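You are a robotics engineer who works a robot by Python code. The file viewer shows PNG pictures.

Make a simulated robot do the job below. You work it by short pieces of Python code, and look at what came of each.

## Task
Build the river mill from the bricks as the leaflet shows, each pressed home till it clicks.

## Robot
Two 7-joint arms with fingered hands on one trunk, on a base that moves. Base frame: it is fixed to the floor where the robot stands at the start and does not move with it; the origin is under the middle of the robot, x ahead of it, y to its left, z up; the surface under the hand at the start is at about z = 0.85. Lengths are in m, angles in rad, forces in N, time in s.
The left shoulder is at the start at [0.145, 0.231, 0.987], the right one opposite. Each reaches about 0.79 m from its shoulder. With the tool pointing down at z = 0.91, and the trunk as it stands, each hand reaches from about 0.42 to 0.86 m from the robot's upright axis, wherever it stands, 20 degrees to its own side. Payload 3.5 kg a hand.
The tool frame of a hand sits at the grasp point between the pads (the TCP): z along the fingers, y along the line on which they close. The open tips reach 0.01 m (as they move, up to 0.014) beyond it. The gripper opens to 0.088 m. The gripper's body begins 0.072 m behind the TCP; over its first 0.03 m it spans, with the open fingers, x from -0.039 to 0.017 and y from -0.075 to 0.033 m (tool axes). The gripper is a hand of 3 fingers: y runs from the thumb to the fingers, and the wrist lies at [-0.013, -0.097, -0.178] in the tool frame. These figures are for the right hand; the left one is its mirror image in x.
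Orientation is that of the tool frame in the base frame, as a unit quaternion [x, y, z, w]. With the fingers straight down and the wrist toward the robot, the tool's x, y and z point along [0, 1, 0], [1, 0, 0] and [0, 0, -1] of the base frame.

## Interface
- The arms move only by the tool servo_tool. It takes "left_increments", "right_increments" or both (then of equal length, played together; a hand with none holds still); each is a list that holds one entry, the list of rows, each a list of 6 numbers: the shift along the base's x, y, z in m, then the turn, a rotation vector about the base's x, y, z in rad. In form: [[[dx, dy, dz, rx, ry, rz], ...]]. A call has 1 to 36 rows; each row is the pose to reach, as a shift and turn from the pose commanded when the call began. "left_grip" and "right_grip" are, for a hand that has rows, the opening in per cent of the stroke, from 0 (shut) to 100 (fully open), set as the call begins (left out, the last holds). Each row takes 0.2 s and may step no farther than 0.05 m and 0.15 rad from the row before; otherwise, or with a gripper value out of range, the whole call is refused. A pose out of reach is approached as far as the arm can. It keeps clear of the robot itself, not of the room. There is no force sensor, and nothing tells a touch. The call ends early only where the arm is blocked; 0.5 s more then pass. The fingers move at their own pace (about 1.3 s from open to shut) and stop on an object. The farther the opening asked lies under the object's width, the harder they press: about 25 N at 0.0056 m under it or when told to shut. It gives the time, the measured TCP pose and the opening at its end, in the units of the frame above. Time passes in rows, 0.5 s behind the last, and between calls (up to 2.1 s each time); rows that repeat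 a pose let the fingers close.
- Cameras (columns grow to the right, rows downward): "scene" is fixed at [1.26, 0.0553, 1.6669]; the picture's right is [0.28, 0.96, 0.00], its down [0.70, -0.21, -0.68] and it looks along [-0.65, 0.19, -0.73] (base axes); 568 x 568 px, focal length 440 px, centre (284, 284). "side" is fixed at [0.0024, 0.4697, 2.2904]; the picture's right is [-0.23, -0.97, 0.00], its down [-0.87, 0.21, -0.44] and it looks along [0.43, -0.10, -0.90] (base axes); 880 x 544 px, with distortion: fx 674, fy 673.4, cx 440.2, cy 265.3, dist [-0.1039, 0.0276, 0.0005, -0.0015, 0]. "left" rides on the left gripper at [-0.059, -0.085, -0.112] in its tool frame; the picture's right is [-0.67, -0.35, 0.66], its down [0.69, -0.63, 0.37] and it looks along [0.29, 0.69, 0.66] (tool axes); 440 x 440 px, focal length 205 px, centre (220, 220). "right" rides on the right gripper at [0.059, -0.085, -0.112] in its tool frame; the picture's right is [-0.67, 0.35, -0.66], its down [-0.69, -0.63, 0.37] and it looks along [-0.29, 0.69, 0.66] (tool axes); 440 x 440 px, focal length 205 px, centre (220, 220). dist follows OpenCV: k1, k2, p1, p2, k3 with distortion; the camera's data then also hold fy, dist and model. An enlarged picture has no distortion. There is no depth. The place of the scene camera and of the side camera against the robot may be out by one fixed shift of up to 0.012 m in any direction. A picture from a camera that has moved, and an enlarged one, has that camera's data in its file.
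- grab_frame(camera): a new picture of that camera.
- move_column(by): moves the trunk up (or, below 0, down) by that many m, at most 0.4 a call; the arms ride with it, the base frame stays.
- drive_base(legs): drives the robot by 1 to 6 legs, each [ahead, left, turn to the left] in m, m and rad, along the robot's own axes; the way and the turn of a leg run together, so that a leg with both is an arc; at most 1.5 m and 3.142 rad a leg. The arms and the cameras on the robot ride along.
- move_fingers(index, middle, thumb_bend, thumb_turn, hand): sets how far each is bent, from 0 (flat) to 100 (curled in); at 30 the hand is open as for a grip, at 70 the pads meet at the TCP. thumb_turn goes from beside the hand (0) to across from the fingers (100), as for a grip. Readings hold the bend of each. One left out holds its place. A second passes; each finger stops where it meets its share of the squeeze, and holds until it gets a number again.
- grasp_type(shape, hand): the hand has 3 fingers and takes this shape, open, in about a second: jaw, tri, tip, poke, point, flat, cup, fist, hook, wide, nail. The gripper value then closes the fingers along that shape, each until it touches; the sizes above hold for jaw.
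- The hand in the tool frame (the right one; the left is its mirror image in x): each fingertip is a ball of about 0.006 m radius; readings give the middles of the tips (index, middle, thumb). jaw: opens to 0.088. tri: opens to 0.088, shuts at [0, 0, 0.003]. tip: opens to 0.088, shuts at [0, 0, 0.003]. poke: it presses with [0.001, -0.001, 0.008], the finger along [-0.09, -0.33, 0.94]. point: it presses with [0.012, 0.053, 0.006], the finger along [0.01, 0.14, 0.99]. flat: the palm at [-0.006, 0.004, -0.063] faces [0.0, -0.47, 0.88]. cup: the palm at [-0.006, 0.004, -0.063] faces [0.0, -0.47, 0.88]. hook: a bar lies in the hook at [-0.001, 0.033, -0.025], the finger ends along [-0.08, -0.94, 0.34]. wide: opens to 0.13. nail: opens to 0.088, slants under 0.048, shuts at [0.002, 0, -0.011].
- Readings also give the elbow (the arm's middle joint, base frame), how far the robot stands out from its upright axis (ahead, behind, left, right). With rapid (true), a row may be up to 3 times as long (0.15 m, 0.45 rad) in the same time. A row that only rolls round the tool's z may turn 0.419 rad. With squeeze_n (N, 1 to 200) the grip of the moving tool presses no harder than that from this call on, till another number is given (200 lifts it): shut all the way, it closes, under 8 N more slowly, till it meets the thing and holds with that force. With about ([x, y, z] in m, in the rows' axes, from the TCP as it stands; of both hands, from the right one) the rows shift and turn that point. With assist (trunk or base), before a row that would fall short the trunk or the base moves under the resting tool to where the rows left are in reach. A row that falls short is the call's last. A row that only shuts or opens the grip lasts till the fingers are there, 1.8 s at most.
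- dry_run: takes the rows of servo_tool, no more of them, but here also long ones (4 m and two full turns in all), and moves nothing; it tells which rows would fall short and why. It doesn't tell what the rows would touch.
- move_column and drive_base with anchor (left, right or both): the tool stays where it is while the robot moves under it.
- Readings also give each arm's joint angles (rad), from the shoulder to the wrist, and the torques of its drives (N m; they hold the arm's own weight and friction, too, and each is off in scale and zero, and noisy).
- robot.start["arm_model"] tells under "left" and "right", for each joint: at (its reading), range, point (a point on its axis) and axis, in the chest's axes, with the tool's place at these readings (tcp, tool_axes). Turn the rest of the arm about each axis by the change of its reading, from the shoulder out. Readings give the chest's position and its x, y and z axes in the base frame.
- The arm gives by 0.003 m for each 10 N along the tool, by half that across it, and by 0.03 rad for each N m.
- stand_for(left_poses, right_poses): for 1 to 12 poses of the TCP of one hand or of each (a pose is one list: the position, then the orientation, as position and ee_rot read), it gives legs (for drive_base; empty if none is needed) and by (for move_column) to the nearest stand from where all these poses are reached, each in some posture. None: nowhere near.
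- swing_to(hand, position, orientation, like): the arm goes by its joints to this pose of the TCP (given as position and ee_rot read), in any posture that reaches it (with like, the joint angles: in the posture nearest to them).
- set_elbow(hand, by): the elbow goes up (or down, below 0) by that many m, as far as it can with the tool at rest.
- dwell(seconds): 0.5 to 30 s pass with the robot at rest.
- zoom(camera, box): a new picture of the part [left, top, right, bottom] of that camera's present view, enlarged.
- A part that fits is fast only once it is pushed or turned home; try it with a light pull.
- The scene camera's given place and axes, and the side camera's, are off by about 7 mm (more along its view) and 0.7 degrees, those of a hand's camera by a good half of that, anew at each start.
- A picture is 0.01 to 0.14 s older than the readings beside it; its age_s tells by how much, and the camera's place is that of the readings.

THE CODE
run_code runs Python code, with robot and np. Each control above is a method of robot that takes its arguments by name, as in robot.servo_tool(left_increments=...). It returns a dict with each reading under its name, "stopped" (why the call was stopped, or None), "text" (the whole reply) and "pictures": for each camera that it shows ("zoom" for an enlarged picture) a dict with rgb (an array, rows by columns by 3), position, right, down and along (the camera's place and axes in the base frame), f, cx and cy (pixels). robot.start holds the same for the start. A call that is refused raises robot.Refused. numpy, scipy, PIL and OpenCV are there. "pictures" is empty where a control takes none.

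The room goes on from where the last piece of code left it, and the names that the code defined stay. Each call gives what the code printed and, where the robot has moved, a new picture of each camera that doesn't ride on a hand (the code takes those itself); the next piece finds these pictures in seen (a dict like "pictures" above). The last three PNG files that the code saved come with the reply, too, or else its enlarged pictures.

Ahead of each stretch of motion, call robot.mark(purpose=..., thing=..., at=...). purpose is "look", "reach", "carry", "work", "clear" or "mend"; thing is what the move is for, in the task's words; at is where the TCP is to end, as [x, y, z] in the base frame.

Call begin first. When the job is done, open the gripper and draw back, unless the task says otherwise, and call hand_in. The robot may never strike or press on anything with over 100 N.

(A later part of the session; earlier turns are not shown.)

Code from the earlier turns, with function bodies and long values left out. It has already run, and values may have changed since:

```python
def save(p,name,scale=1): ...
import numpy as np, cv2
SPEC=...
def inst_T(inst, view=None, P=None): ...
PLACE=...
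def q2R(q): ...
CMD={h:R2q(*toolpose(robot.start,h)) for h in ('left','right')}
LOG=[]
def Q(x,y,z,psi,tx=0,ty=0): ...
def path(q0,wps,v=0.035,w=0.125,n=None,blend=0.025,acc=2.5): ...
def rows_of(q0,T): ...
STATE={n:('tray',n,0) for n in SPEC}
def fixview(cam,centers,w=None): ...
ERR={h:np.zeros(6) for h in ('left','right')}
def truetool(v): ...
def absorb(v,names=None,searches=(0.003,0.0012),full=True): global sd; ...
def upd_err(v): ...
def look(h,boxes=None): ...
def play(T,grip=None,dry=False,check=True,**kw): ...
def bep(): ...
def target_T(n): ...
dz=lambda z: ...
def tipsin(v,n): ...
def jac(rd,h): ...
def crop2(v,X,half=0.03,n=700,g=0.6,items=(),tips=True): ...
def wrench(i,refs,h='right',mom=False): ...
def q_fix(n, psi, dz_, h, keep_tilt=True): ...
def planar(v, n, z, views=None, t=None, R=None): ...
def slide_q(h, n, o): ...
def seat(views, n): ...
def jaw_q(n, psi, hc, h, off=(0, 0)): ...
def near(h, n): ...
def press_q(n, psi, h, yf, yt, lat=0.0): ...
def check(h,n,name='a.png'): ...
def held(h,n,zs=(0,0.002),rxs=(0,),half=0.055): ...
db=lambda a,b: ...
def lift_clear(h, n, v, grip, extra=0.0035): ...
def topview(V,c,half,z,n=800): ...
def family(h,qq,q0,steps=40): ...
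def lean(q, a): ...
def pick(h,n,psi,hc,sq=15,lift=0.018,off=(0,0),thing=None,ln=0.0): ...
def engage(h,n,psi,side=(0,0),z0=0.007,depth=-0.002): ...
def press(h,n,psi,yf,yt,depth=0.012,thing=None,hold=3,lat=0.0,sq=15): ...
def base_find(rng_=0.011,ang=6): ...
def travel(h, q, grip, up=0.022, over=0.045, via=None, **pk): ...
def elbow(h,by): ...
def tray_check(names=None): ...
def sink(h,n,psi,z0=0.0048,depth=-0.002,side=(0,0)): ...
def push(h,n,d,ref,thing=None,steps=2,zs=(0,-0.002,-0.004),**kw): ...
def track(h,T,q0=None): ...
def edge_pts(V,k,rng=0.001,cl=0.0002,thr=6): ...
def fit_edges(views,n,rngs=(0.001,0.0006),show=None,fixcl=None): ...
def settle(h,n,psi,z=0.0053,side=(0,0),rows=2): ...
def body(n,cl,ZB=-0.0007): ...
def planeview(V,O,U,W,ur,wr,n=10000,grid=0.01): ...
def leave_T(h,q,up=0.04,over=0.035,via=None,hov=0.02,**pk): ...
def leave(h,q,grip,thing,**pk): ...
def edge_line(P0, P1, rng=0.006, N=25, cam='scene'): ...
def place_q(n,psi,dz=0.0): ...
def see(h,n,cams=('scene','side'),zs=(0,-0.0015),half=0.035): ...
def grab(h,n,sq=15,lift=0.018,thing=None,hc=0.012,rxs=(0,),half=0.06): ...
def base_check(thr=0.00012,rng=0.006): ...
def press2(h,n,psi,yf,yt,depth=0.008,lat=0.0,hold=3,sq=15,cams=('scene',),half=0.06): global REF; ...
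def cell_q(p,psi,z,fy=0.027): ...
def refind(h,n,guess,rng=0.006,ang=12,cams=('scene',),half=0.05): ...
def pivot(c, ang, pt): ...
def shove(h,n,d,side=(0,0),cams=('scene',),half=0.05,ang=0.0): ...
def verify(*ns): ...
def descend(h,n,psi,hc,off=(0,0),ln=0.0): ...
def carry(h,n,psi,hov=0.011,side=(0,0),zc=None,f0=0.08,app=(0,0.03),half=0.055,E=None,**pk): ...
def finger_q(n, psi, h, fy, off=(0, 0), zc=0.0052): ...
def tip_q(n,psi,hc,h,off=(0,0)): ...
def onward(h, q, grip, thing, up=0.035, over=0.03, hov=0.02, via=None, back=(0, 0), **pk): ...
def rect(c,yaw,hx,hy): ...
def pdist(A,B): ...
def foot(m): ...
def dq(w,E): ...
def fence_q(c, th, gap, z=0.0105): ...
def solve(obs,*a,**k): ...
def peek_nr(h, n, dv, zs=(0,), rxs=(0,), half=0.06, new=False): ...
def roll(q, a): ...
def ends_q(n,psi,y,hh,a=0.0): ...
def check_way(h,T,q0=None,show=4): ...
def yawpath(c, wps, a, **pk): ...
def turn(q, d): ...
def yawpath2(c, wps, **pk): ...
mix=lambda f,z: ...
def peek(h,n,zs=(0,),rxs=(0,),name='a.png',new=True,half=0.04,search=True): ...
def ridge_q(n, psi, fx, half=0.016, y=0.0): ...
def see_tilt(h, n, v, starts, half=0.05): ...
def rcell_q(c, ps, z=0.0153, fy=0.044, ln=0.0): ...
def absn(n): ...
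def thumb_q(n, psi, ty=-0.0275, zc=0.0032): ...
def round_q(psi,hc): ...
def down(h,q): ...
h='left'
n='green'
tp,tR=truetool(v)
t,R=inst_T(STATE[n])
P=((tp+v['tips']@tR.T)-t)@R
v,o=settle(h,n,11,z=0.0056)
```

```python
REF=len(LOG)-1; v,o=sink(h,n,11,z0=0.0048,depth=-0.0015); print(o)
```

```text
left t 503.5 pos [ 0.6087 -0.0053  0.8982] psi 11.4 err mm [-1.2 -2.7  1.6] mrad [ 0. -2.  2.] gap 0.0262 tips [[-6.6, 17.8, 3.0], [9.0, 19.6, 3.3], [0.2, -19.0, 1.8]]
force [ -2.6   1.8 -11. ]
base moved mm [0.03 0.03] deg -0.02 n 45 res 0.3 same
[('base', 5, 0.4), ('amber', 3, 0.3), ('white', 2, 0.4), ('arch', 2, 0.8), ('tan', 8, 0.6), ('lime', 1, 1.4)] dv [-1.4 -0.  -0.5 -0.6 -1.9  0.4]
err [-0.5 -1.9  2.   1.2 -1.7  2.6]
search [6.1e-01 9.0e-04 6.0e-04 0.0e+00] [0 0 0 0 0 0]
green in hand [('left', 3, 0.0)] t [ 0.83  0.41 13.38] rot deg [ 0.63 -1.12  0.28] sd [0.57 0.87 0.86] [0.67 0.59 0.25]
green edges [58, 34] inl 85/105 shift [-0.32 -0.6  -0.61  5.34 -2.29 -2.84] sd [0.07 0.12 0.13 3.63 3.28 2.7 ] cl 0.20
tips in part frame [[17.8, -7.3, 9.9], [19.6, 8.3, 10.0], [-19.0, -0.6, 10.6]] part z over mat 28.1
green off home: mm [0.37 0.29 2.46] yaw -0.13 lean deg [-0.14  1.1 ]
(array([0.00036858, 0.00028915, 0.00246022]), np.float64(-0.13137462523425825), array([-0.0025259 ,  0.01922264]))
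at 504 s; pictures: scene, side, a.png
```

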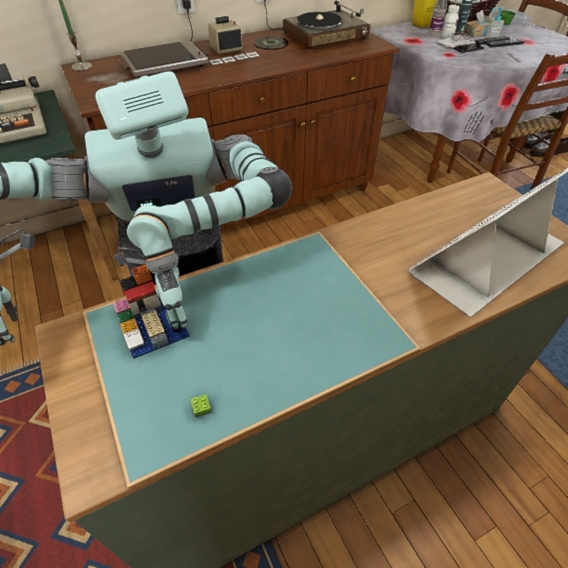

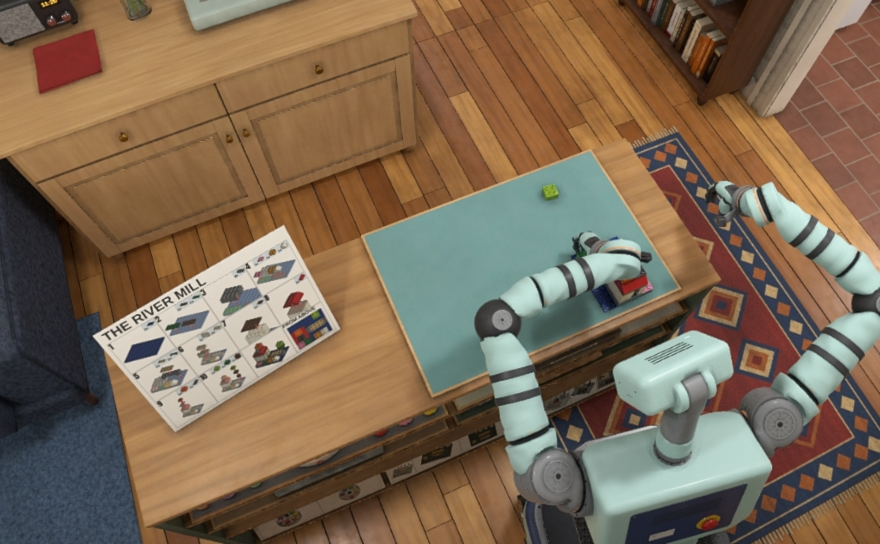

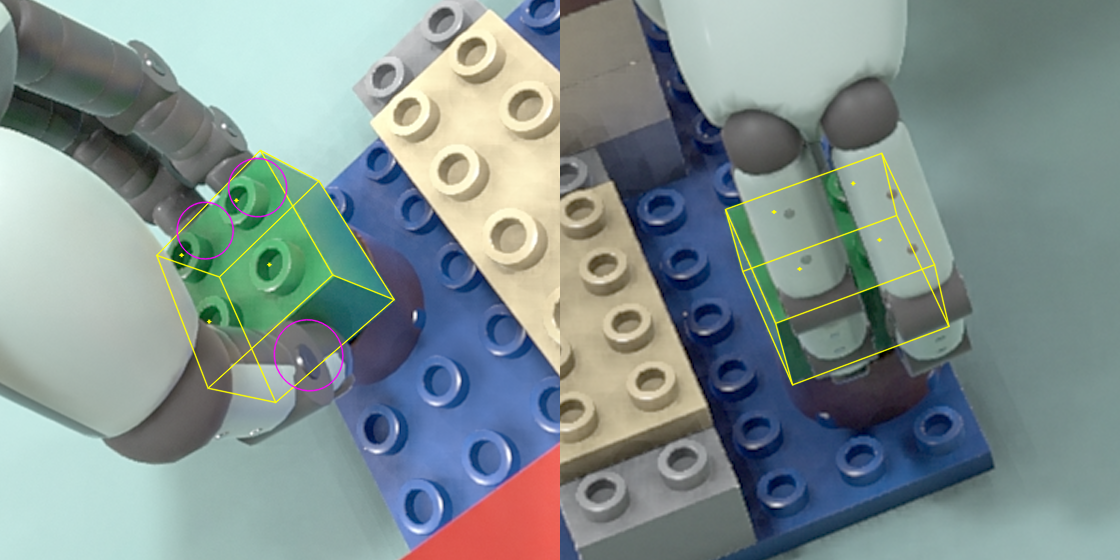

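```python
v,o=push(h,n,0.0065,REF,'green brick')
kh=STATE[n]; STATE[n]=('on',n,bep()); seat([v],n); seat([v],'tan'); STATE[n]=kh
```

```text
left t 504.2 pos [ 0.6094 -0.0055  0.8954] psi 11.4 err mm [-0.5 -2.9  5.3] mrad [-1. -3.  2.] gap 0.0262 tips [[-6.6, 17.8, 3.0], [9.0, 19.6, 3.3], [0.2, -19.0, 1.8]]
force [ -2.1   3.5 -18.2]
base moved mm [0.04 0.04] deg -0.02 n 46 res 0.3 same
[('base', 6, 0.9), ('amber', 3, 0.6), ('white', 2, 1.0), ('arch', 2, 0.2), ('tan', 8, 0.6)] dv [-0.8  1.2 -1.1 -0.4 -2.6  0.1]
err [-0.6 -2.3  4.9  1.6 -3.5  4.4]
search [5.975e-01 6.000e-04 3.000e-04 0.000e+00] [0 0 0 0 0 0]
green in hand [('left', 3, 0.0)] t [ 1.05  0.43 12.56] rot deg [ 0.58 -0.26  0.38] sd [0.56 0.87 0.86] [0.67 0.59 0.25]
green edges [56, 32] inl 77/101 shift [-0.22 -0.61 -0.55  6.2   0.59 -4.9 ] sd [0.07 0.11 0.12 3.56 3.41 2.72] cl 0.20
tips in part frame [[17.8, -7.4, 9.3], [19.6, 8.2, 9.1], [-19.0, -0.7, 9.9]] part z over mat 25.3
green off home: mm [ 0.31  0.29 -0.37] yaw -0.00 lean deg [-0.24  0.08]
green seat: z -0.03 +- 0.14 lean [-0.25 -0.15] res [0.4 0.6 1.1]
tan seat: z 0.00 +- 0.08 lean [0.2  0.03] res [0.  0.4 0.4 0.4 0.5 0.4 0.1 0.3]
at 504 s; pictures: scene, side, a.png
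```

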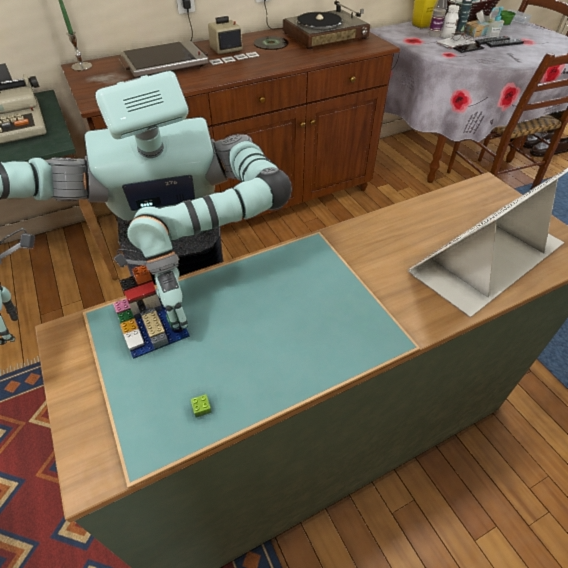

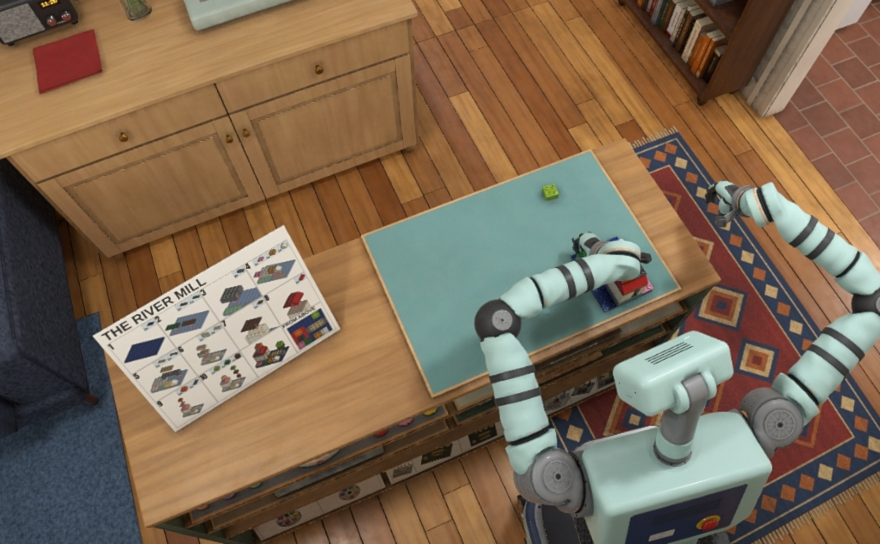

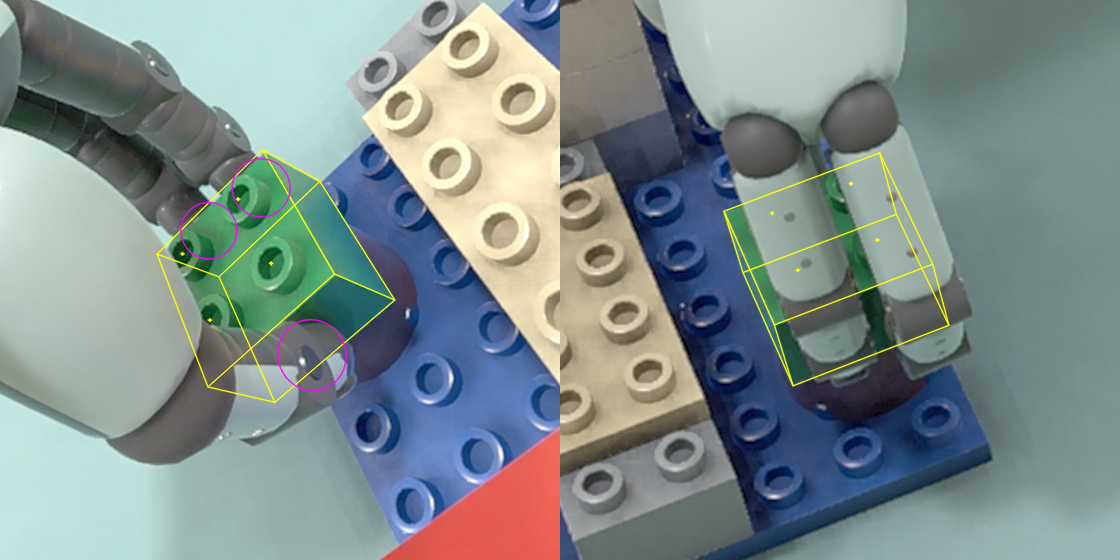

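```python
STATE['green']=('on','green',bep()); n='lime'
def lime_q(ro,ln,short=0.0,hh=0.0115):
    t,R=inst_T(STATE['lime']); ps=np.degrees(np.arctan2(R[1,0],R[0,0])); q=lean(roll(Q(0,0,0,ps),ro),ln); q[:3]=t+R@[-short,0,hh]-q2R(q)@[0.001,0,0.003]; return q
c=CMD[h].copy()
for ro,ln,sh in ((0,-0.15,0),(0,-0.2,0),(0.2,-0.1,0),(0.2,-0.14,0),(0.3,-0.06,0),(0.3,-0.1,0),(0.35,-0.04,0),(0.4,0,0),(0.2,-0.05,0.012),(0,-0.06,0.02),(0,-0.1,0.015)):
    q=lime_q(ro,ln,sh); T=path(c,[c+dz(0.04),q+dz(0.045),q+dz(0.02),q],blend=0.015); r=robot.dry_run(left_increments=[rows_of(c,T)]); bad=[v_[:110] for k,v_ in r.items() if 'short' in k]
    R_=q2R(q); w=q[:3]+R_@[0.013,-0.097,-0.178]; print(ro,ln,sh,'wrist dist %.3f'%np.linalg.norm(w-[0.145,0.231,0.987]),bad or ('ok j4 %.2f'%min(j[0][3] for j in track(h,T))))
```

```text
0 -0.15 0 wrist dist 0.590 ['row 9 (row 9: the arm is stretched; short by 0.011 m and 0.0 rad; another posture of the arm reaches the last ']
0 -0.2 0 wrist dist 0.582 ok j4 0.39
0.2 -0.1 0 wrist dist 0.584 ok j4 0.30
0.2 -0.14 0 wrist dist 0.578 ok j4 0.51
0.3 -0.06 0 wrist dist 0.584 ok j4 0.30
0.3 -0.1 0 wrist dist 0.578 ok j4 0.51
0.35 -0.04 0 wrist dist 0.584 ok j4 0.29
0.4 0 0 wrist dist 0.588 ok j4 -0.27
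0.2 -0.05 0.012 wrist dist 0.581 ok j4 0.42
0 -0.06 0.02 wrist dist 0.587 ok j4 0.29
0 -0.1 0.015 wrist dist 0.585 ok j4 0.24
at 504 s; pictures: scene, side
```

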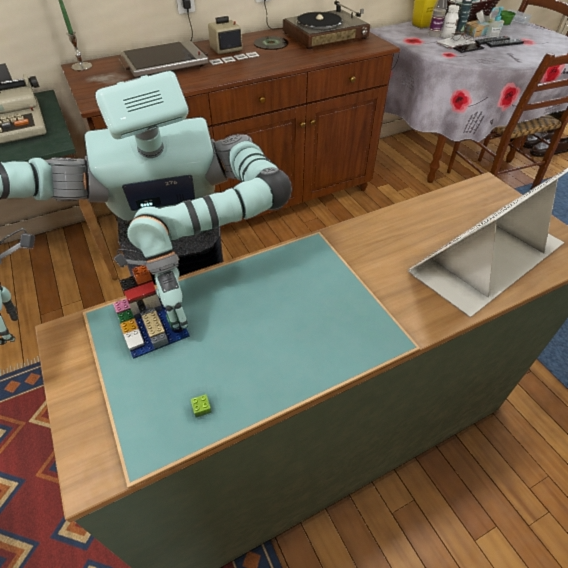

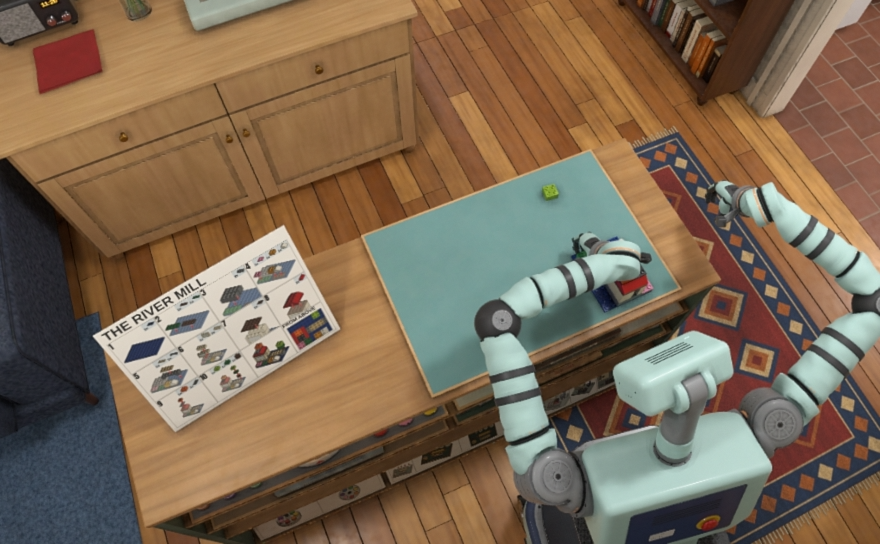

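```python
q=lime_q(0.3,-0.09,0,0.011)-np.array([-0.0005,-0.002,-0.001,0.003,-0.003,0.003]); m=CMD[h]+(q-CMD[h])*0.45; m[2]=CMD[h][2]+0.03
leave(h,q,50,'lime brick',up=0.036,over=0.018,hov=0.021,via=[m])
verify('green','round'); v=near(h,n)
```

```text
rows 11 elbow min 1.01 margin 0.43
left t 507.0 pos [0.8168 0.0156 0.8924] psi 4.2 err mm [-0.1 -1.  -1.5] mrad [ 7. -0. -1.] gap 0.0431 tips [[-5.2, 27.8, 3.9], [9.8, 28.0, 3.2], [0.4, -29.2, 2.2]]
[0.4389, 0.1865, 1.0106] [2.009, 0.367, -1.082, 0.51, 1.456, -1.164, 1.119]
base moved mm [0.25 0.1 ] deg -0.12 n 57 res 0.4 NEW
green seat: z -0.07 +- 0.07 lean [-0.38 -0.07] res [0.3 0.4 0.8 0.5 0.3 0.2 0.3]
Traceback (most recent call last):
  File "code333", line 4, in <module>
    verify('green','round'); v=near(h,n)
    ~~~~~~^^^^^^^^^^^^^^^^^
  File "code208", line 10, in verify
    c=target_T(n)[0]+[0,0,SPEC[n][2]*G['hp']]; seat([fixview('scene',[c]),fixview('side',[c])],n)
                                               ~~~~^^^^^^^^^^^^^^^^^^^^^^^^^^^^^^^^^^^^^^^^^^^^^^
  File "code109", line 15, in seat
    PAR[k][:]=best[1]; print(n,'seat: z %.2f +- %.2f'%((PAR[k][2]-t[2])*1e3,best[3][2]*1e3),'lean',np.degrees(PAR[k][3:5]).round(2),'res',best[2].round(1)); return PAR[k][2]-t[2]
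              ~~~~^^^
TypeError: 'NoneType' object is not subscriptable
at 507 s; pictures: scene, side, 3288_zoom.png, 3289_zoom.png, 3290_zoom.png
```

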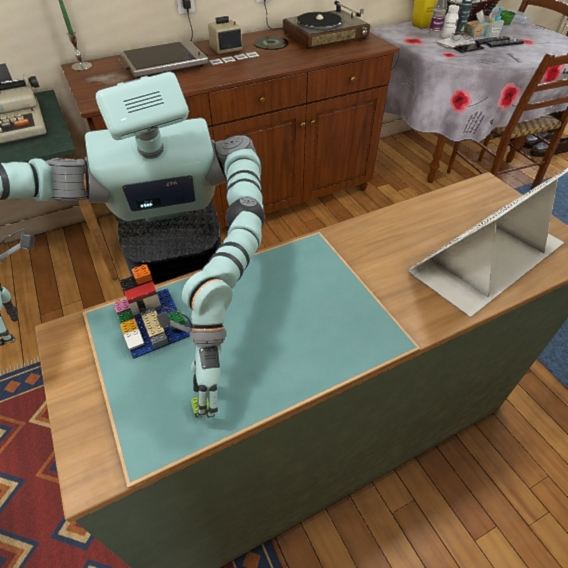

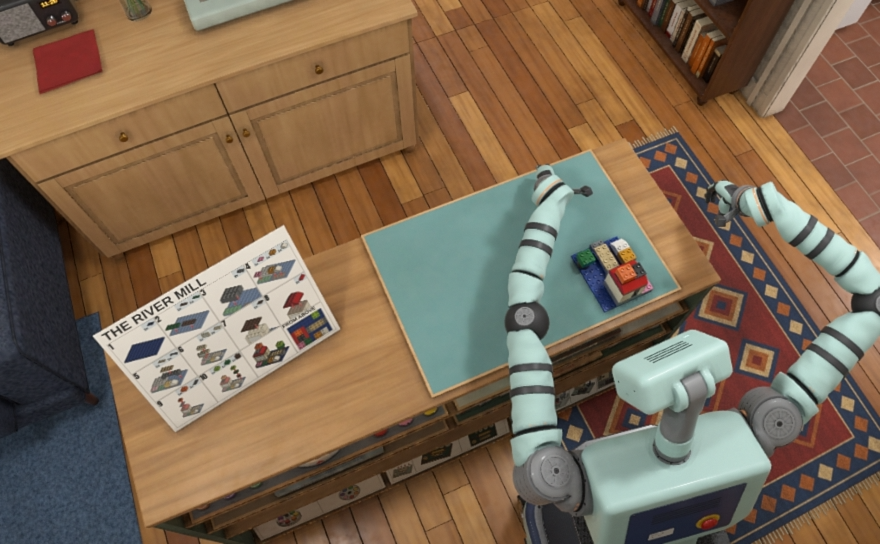

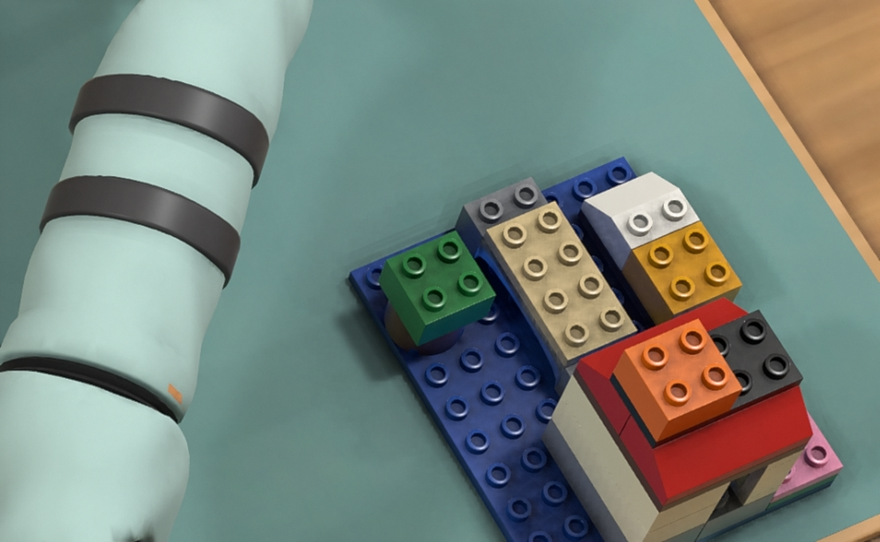

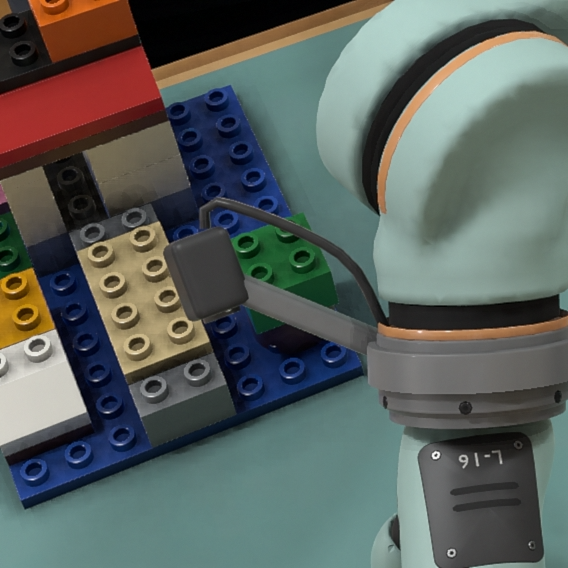

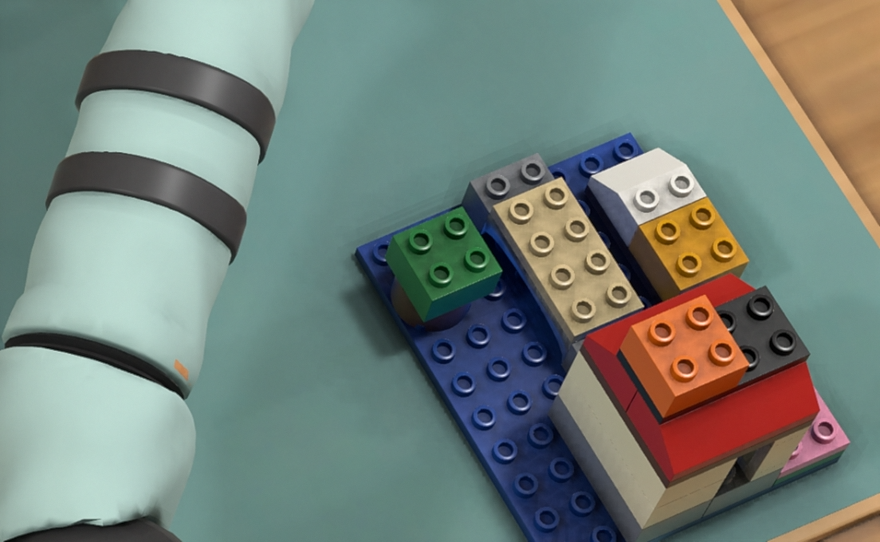

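```python
import inspect
h='left'; n='lime'
v=near(h,n)
print(SPEC['lime'],PLACE['lime'],inst_T(STATE['lime']))
```

```text
[] dv [0. 0. 0. 0. 0. 0.]
err [ 0.7 -1.8 -0.8  9.8 -1.6  1.1]
lime coarse [ 6.633e-01  1.500e-03 -3.000e-04  0.000e+00] [('left', 4, np.float64(0.4))] [0.8181 0.0145 0.0772]
moved [ 1.4 -0.2 -0.1]
tips in part frame [[27.5, -5.4, 35.6], [27.9, 9.1, 31.9], [-29.3, -0.2, 30.5]] part z over mat 0.0
(2, 2, 3, 'box') (3, 3, 6, 0) (array([0.81807184, 0.01453022, 0.85771682]), array([[ 0.99701807, -0.07716838,  0.        ],
       [ 0.07716838,  0.99701807,  0.        ],
       [ 0.        ,  0.        ,  1.        ]]))
at 507 s; pictures: a.png
```

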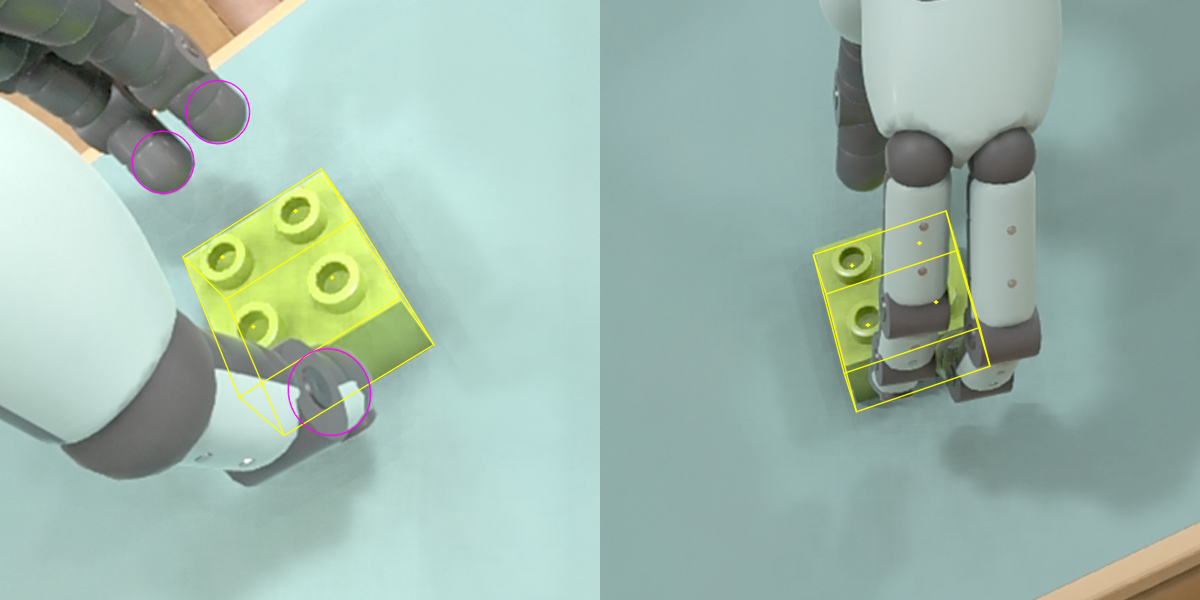

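```python
q=lime_q(0.3,-0.09,0,0.011)-ERR[h]
T=down(h,q); print(T.round(4)); 
tr=track(h,T); print([ (np.round(e,3),round(m,2)) for _,e,m,j in tr])
print(play({h:T},dry=True))
```

```text
[[ 0.817   0.0163  0.8884 -0.301  -0.1111  0.0759]
 [ 0.8171  0.0162  0.8766 -0.3019 -0.1112  0.0762]
 [ 0.8171  0.0162  0.8727 -0.3019 -0.1112  0.0762]]
[(array([0.445, 0.197, 1.006]), np.float64(0.51)), (array([0.445, 0.2  , 0.999]), np.float64(0.53)), (array([0.446, 0.201, 0.997]), np.float64(0.53))]
DRY 3 ok
{'stopped': None, 'text': 'every row is in reach\nleft fingertips at the last pose, as now bent (base frame): [[0.845, 0.012, 0.872], [0.844, 0.026, 0.868], [0.788, 0.012, 0.867]]', 'every row is in reach': '', 'left fingertips at the last pose, as now bent (base frame)': [[0.845, 0.012, 0.872], [0.844, 0.026, 0.868], [0.788, 0.012, 0.867]], 'pictures': {}}
at 507 s; pictures: scene, side
```

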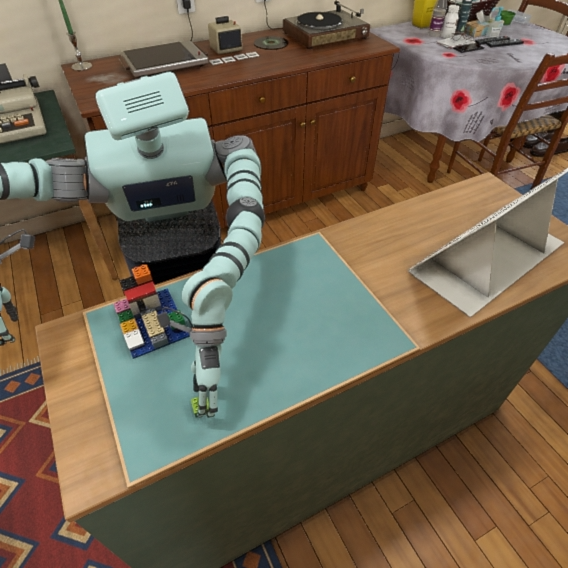

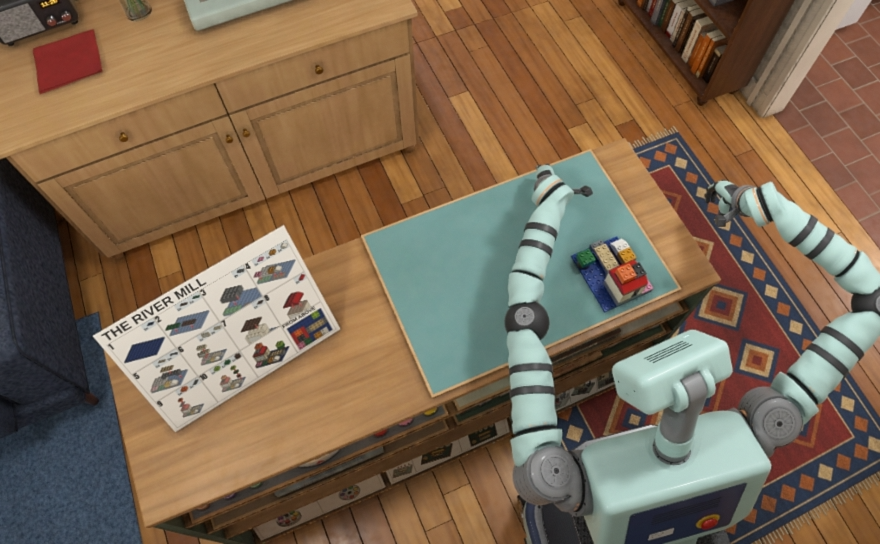

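```python
robot.mark(purpose='reach',thing='lime brick',at=[float(x) for x in q[:3]])
play({h:T}); v=look(h); print('err',(upd_err(v)*1e3).round(1)); tipsin(v,n)
c=inst_T(STATE[n])[0]; V=fixview('scene',[c])
save(np.hstack([crop2(v,c+[0,0,0.012],0.045,600,items=[STATE[n]]),crop2(V,c+[0,0,0.012],0.06,600,items=[STATE[n]])]),'a.png')
```

```text
left t 508.1 pos [0.8175 0.0169 0.8712] psi 4.4 err mm [ 0.4  0.7 -1.5] mrad [2. 3. 1.] gap 0.0431 tips [[-5.2, 27.8, 3.9], [9.8, 28.0, 3.2], [0.4, -29.2, 2.2]]
err [ 0.5 -2.   0.7  4.3  5.  -2.8]
tips in part frame [[27.4, -6.1, 15.9], [27.8, 8.4, 12.1], [-29.4, -0.8, 11.1]] part z over mat 0.0
at 508 s; pictures: scene, side, a.png
```

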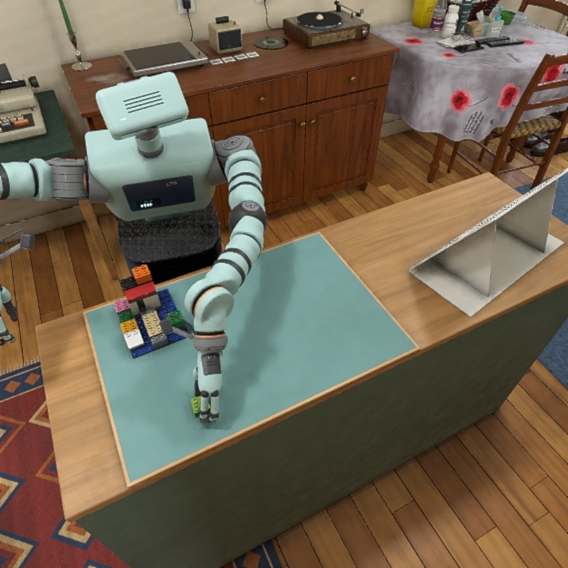

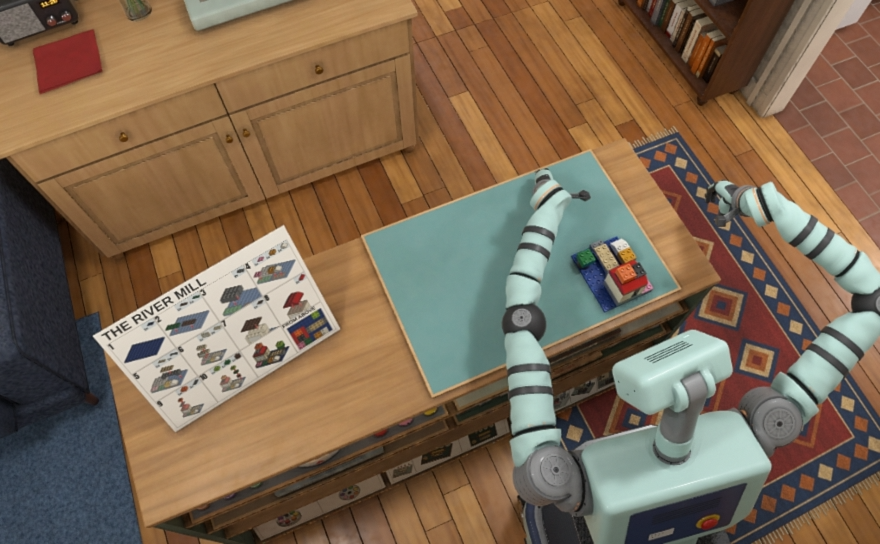

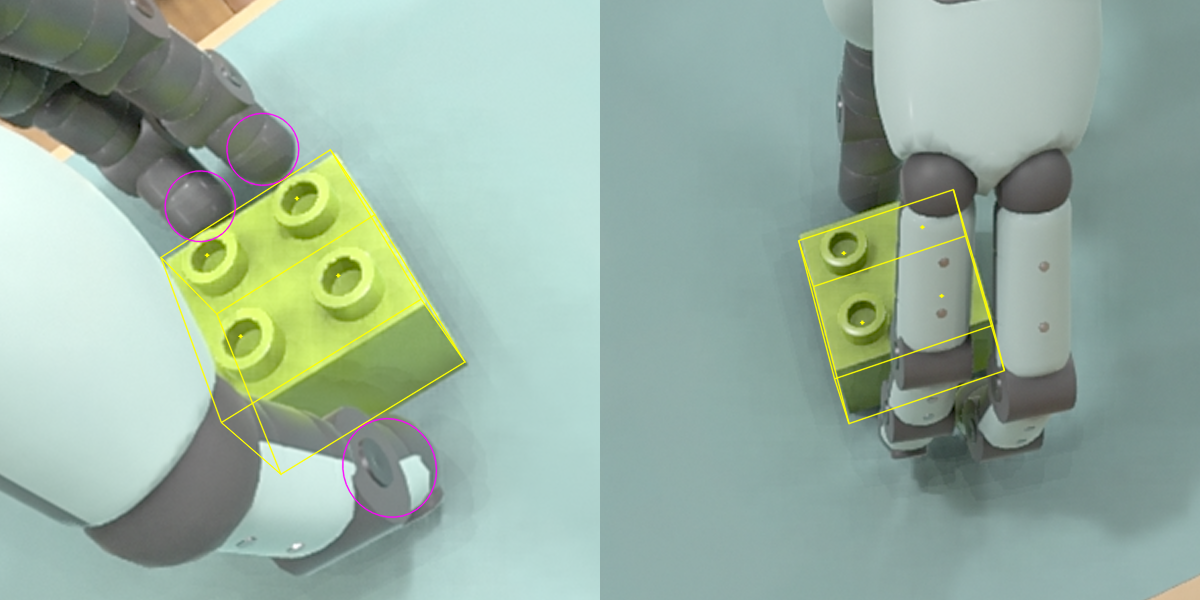

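```python
absorb(v,[n],full=False); print('err',(upd_err(v)*1e3).round(1)); tipsin(v,n)
save(crop2(v,c+[0,0,0.012],0.045,600,items=[STATE[n]]),'a.png')
```

```text
[('lime', 4, 0.5)] dv [ 1.   0.4 -0.8 -0.   0.1  0.6]
err [ 1.5 -1.5 -0.   4.3  4.9 -2.2]
tips in part frame [[28.4, -5.7, 15.1], [28.8, 8.8, 11.3], [-28.4, -0.4, 10.3]] part z over mat 0.0
at 508 s; pictures: a.png
```

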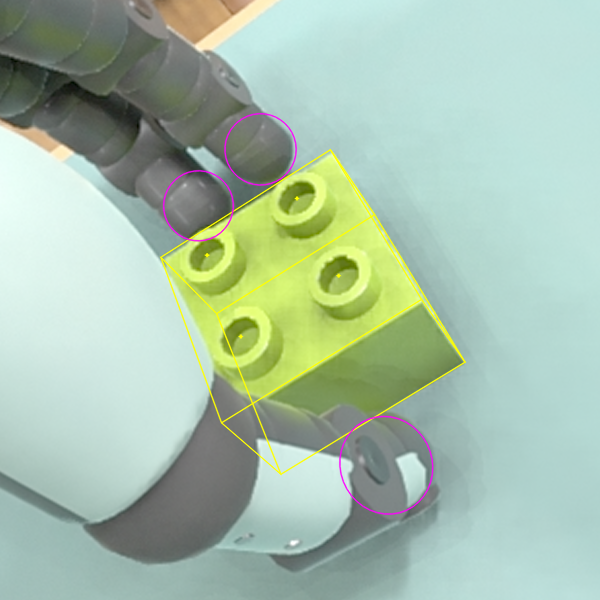

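```python
tr=track(h,np.array([CMD[h]+dz(0.01),CMD[h]+dz(0.02)])); print([ (np.round(e,3),round(m,2)) for _,e,m,j in tr])
CAMS=('scene',); v=grab(h,n,15,0.02,'lime brick',half=0.045)
```

```text
[(array([0.445, 0.198, 1.002]), np.float64(0.52)), (array([0.444, 0.195, 1.008]), np.float64(0.5))]
left t 509.6 pos [0.8175 0.0168 0.8712] psi 4.4 err mm [ 0.4  0.6 -1.5] mrad [2. 6. 1.] gap 0.0241 tips [[-3.2, 18.1, 3.7], [9.8, 17.6, 3.0], [-0.2, -20.8, 3.1]]
[] dv [0. 0. 0. 0. 0. 0.]
left t 510.5 pos [0.8195 0.015  0.8923] psi 4.4 err mm [ 2.4 -1.2 -0.4] mrad [2. 6. 1.] gap 0.0229 tips [[-4.5, 16.3, 4.2], [9.8, 17.6, 3.0], [-0.2, -20.8, 3.1]]
[] dv [0. 0. 0. 0. 0. 0.]
err [ 1.4 -1.3  0.2  4.3  3.2  0.6]
search [ 6.527e-01 -9.000e-04 -6.000e-04 -3.490e-02] [0 0 0 0 0 0]
lime in hand [('left', 4, 1.0), ('scene', 2, 3.5)] t [ 4.   -2.46 13.41] rot deg [-0.45  0.2   1.25] sd [0.17 0.17 0.12] [0.36 0.49 0.25]
lime edges [37, 42] inl 76/98 shift [-0.02  0.08  0.03  1.39 -0.48  6.87] sd [0.12 0.11 0.09 4.92 7.08 3.65] cl 0.20
tips in part frame [[18.0, -4.6, 12.6], [19.1, 9.4, 9.5], [-19.1, -1.5, 9.9]] part z over mat 21.0
at 511 s; pictures: scene, side, a.png
```

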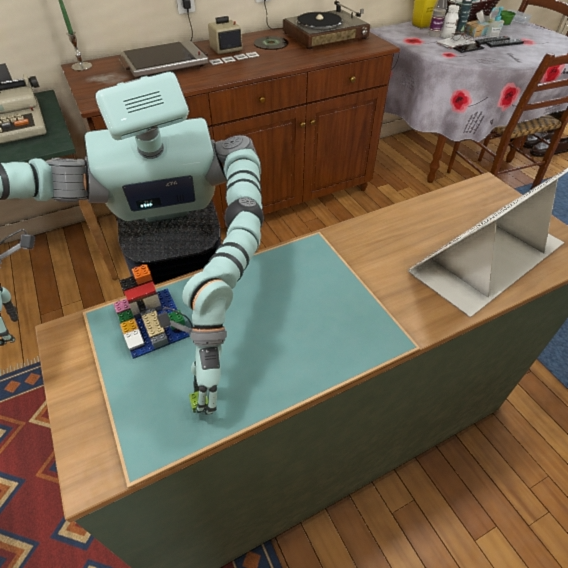

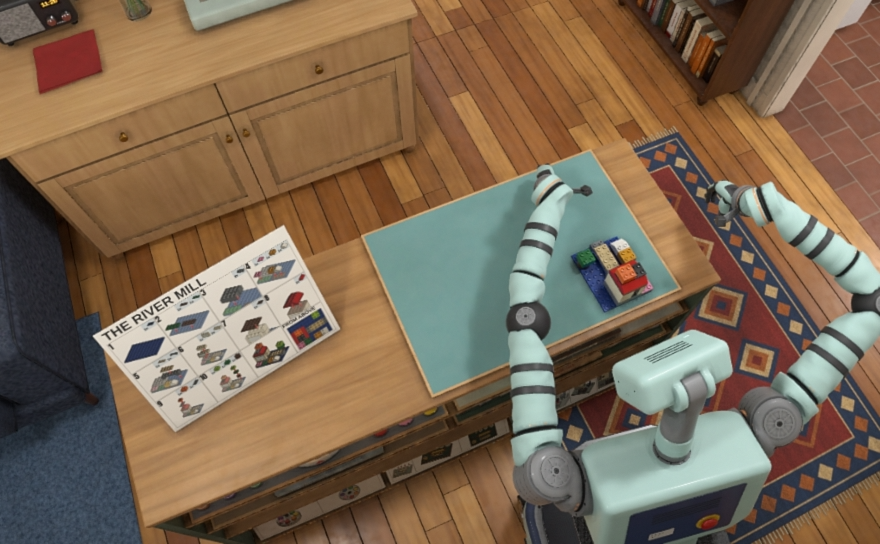

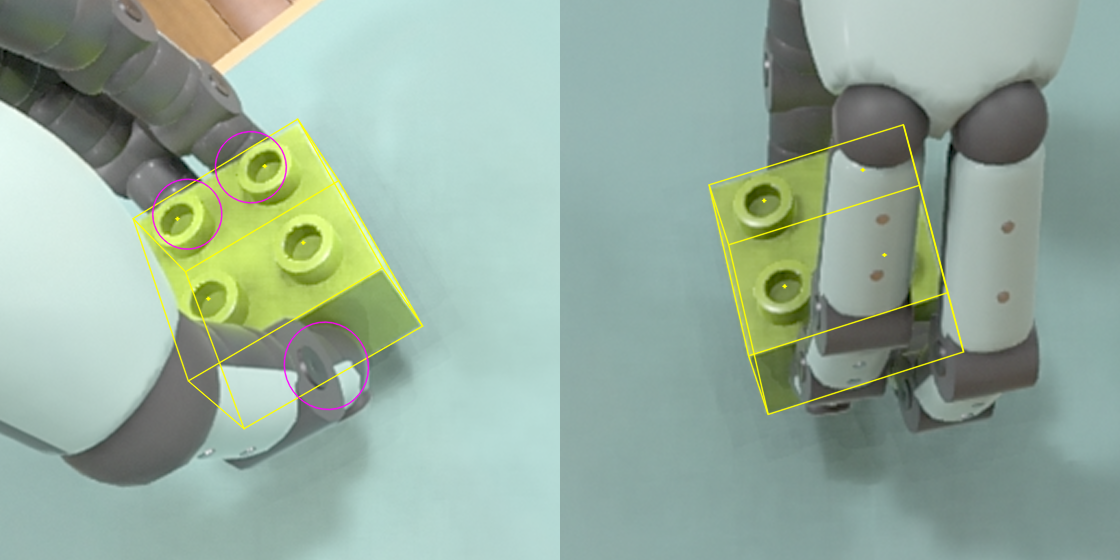

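```python
E=np.array([-0.0008,-0.002,-0.001,0.003,0,0])
q=place_q(n,11,0.011)-E; print(q, target_T(n)[0], target_T('green')[0])
c=CMD[h].copy(); zc=max(q[2]+0.008,c[2]+0.004)
a_=c+(q-c)*0.08; a_[2]=c[2]+min(zc-c[2],0.035); b_=q+db(0.035,0.005); b_[2]=zc
T=path(c,[a_,b_,q+dz(0.005),q],blend=0.015); print(T.round(3))
print(play({h:T},dry=True))
R=q2R(place_q(n,11,0)); print('cam',place_q(n,11,0)[:3]+R@[-0.059,-0.085,-0.112],'chimney',target_T('orange')[0])
```

```text
[ 0.61151634 -0.00164024  0.92872931 -0.29045305 -0.13488813  0.22045023] [ 0.60939917 -0.00427612  0.90258874] [ 0.60939917 -0.00427612  0.88335792]
[[ 0.813  0.016  0.9   -0.302 -0.112  0.079]
 [ 0.805  0.015  0.919 -0.301 -0.113  0.085]
 [ 0.78   0.014  0.929 -0.3   -0.116  0.105]
 [ 0.75   0.013  0.931 -0.298 -0.12   0.131]
 [ 0.719  0.012  0.932 -0.296 -0.124  0.157]
 [ 0.689  0.011  0.934 -0.293 -0.129  0.183]
 [ 0.659  0.011  0.936 -0.291 -0.133  0.208]
 [ 0.63   0.005  0.935 -0.29  -0.135  0.22 ]
 [ 0.614 -0.001  0.932 -0.29  -0.135  0.22 ]
 [ 0.612 -0.002  0.929 -0.29  -0.135  0.22 ]]
DRY 10 ok
{'stopped': None, 'text': 'every row is in reach\nleft fingertips at the last pose, as now bent (base frame): [[0.629, -0.005, 0.927], [0.627, 0.009, 0.923], [0.591, -0.009, 0.923]]', 'every row is in reach': '', 'left fingertips at the last pose, as now bent (base frame)': [[0.629, -0.005, 0.927], [0.627, 0.009, 0.923], [0.591, -0.009, 0.923]], 'pictures': {}}
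cam [ 0.52498774 -0.04636918  1.03536676] chimney [ 0.52162538 -0.05438753  0.95387094]
at 511 s; pictures: scene, side
```

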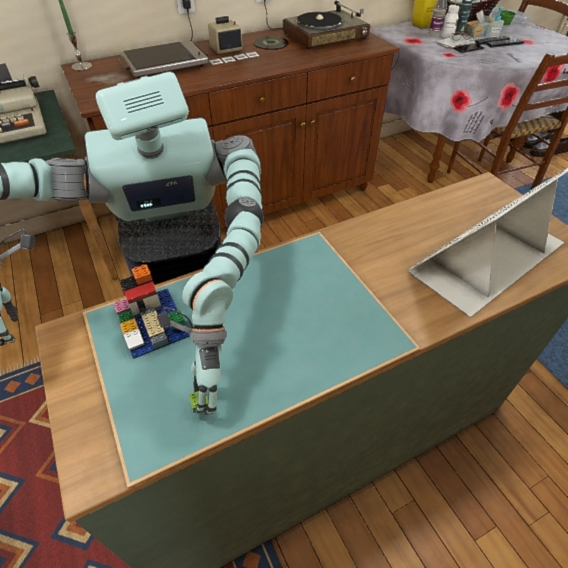

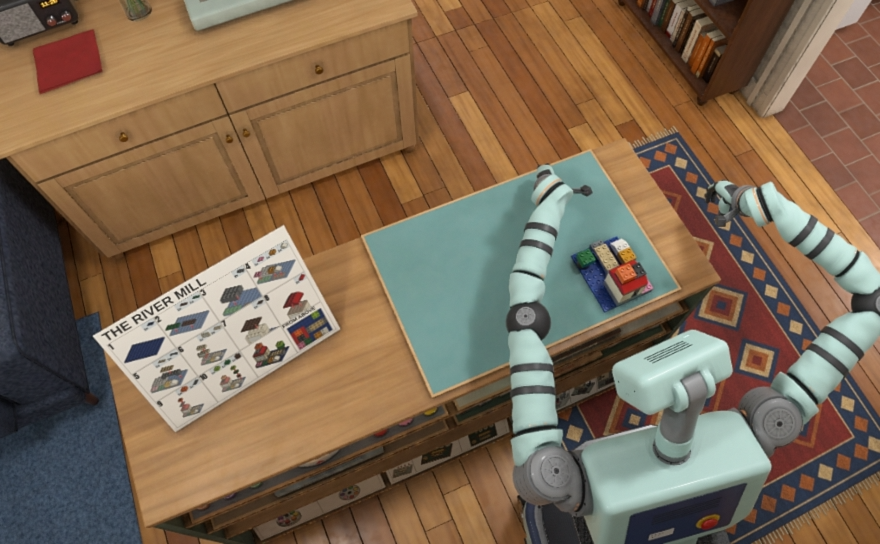

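```python
v,o=carry(h,n,11,hov=0.011,app=(0.035,0.005),E=E,half=0.045)
```

```text
rows 10 elbow min 1.01 margin 0.55
left t 513.0 pos [ 0.6123 -0.0031  0.9259] psi 12.8 err mm [ 0.8 -1.5 -2.8] mrad [4. 4. 3.] gap 0.0229 tips [[-4.5, 16.3, 4.2], [9.8, 17.6, 3.0], [-0.2, -20.8, 3.1]]
[0.4274, 0.3011, 1.0561]
base moved mm [ 0.01 -0.03] deg 0.00 n 49 res 0.4 same
[('base', 9, 0.8), ('amber', 4, 0.7), ('white', 2, 0.8), ('arch', 2, 0.8), ('tan', 8, 0.5)] dv [-0.5 -0.5  0.   0.1  0.4  1.6]
err [-0.1 -1.3 -2.3  5.3  4.4  1.8]
search [9.638e-01 3.000e-04 0.000e+00 0.000e+00] [0 0 0 0 0 0]
lime in hand [('left', 4, 0.5), ('scene', 2, 0.6)] t [ 4.06 -1.87 13.81] rot deg [-1.07 -0.08  1.72] sd [0.16 0.15 0.11] [0.33 0.48 0.23]
lime edges [42, 44] inl 82/105 shift [ -0.32   0.08   0.15  -1.67 -16.4    1.19] sd [0.1  0.08 0.07 3.53 5.51 3.33] cl 0.20
tips in part frame [[17.6, -4.5, 12.7], [18.6, 9.5, 9.8], [-19.6, -1.3, 10.5]] part z over mat 54.2
lime off home: mm [1.44 0.24 9.3 ] yaw 0.09 lean deg [-0.58  1.01]
at 513 s; pictures: scene, side, a.png
```

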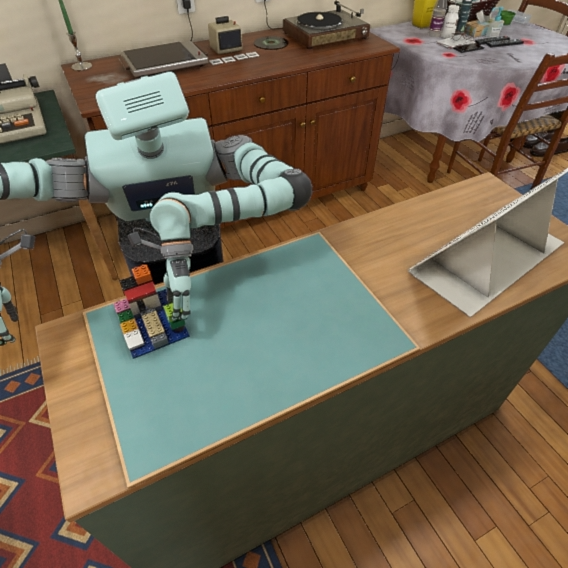

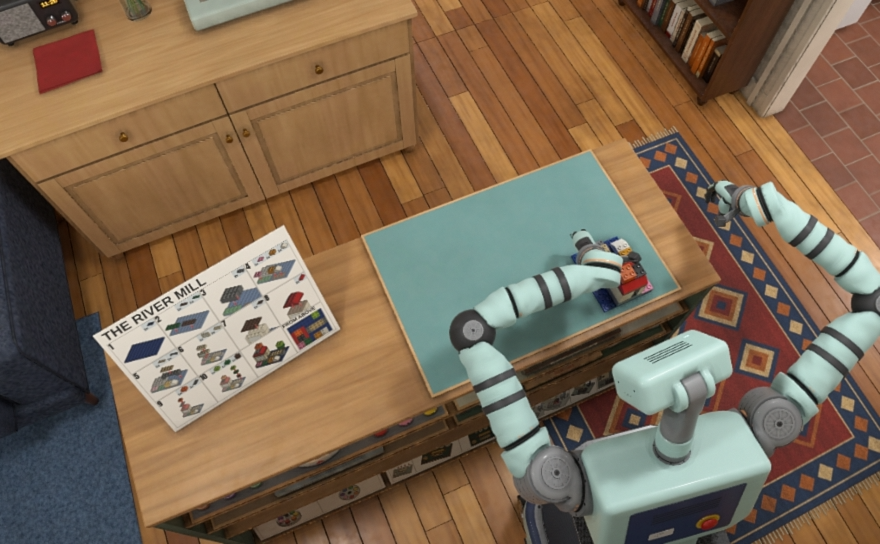

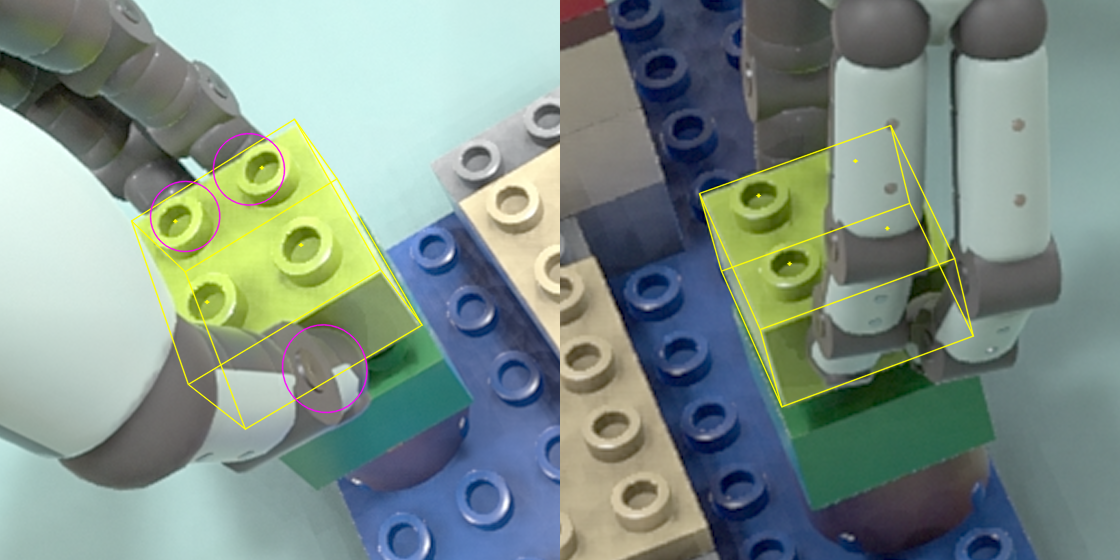

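```python
v,o=settle(h,n,11,z=0.0056)
```

```text
left t 513.6 pos [ 0.6114 -0.0024  0.9243] psi 12.7 err mm [ 1.1 -0.  -0.7] mrad [-1. -2.  2.] gap 0.0229 tips [[-4.5, 16.3, 4.2], [9.8, 17.6, 3.0], [-0.2, -20.8, 3.1]]
[('base', 9, 0.9), ('amber', 4, 0.8), ('white', 2, 0.4), ('arch', 2, 0.9), ('tan', 8, 0.5), ('orange', 1, 0.9)] dv [-0.7  0.9 -1.5  0.2  1.5 -0.6]
err [ 0.3 -0.7 -1.1 -0.2 -1.   2.2]
search [1.0368 0.     0.     0.    ] [0 0 0 0 0 0]
lime in hand [('left', 4, 0.3), ('scene', 2, 0.4)] t [ 4.01 -1.96 13.71] rot deg [-1.09 -0.04  1.7 ] sd [0.16 0.15 0.11] [0.33 0.48 0.23]
lime edges [39, 45] inl 78/103 shift [-0.17 -0.01  0.06 -0.46 -7.77 -3.52] sd [0.11 0.08 0.07 3.5  5.49 3.62] cl 0.20
tips in part frame [[17.7, -4.7, 12.6], [18.8, 9.4, 9.6], [-19.4, -1.3, 10.3]] part z over mat 51.9
lime off home: mm [0.33 0.51 6.98] yaw 0.34 lean deg [-0.09 -0.14]
at 514 s; pictures: scene, side, a.png
```

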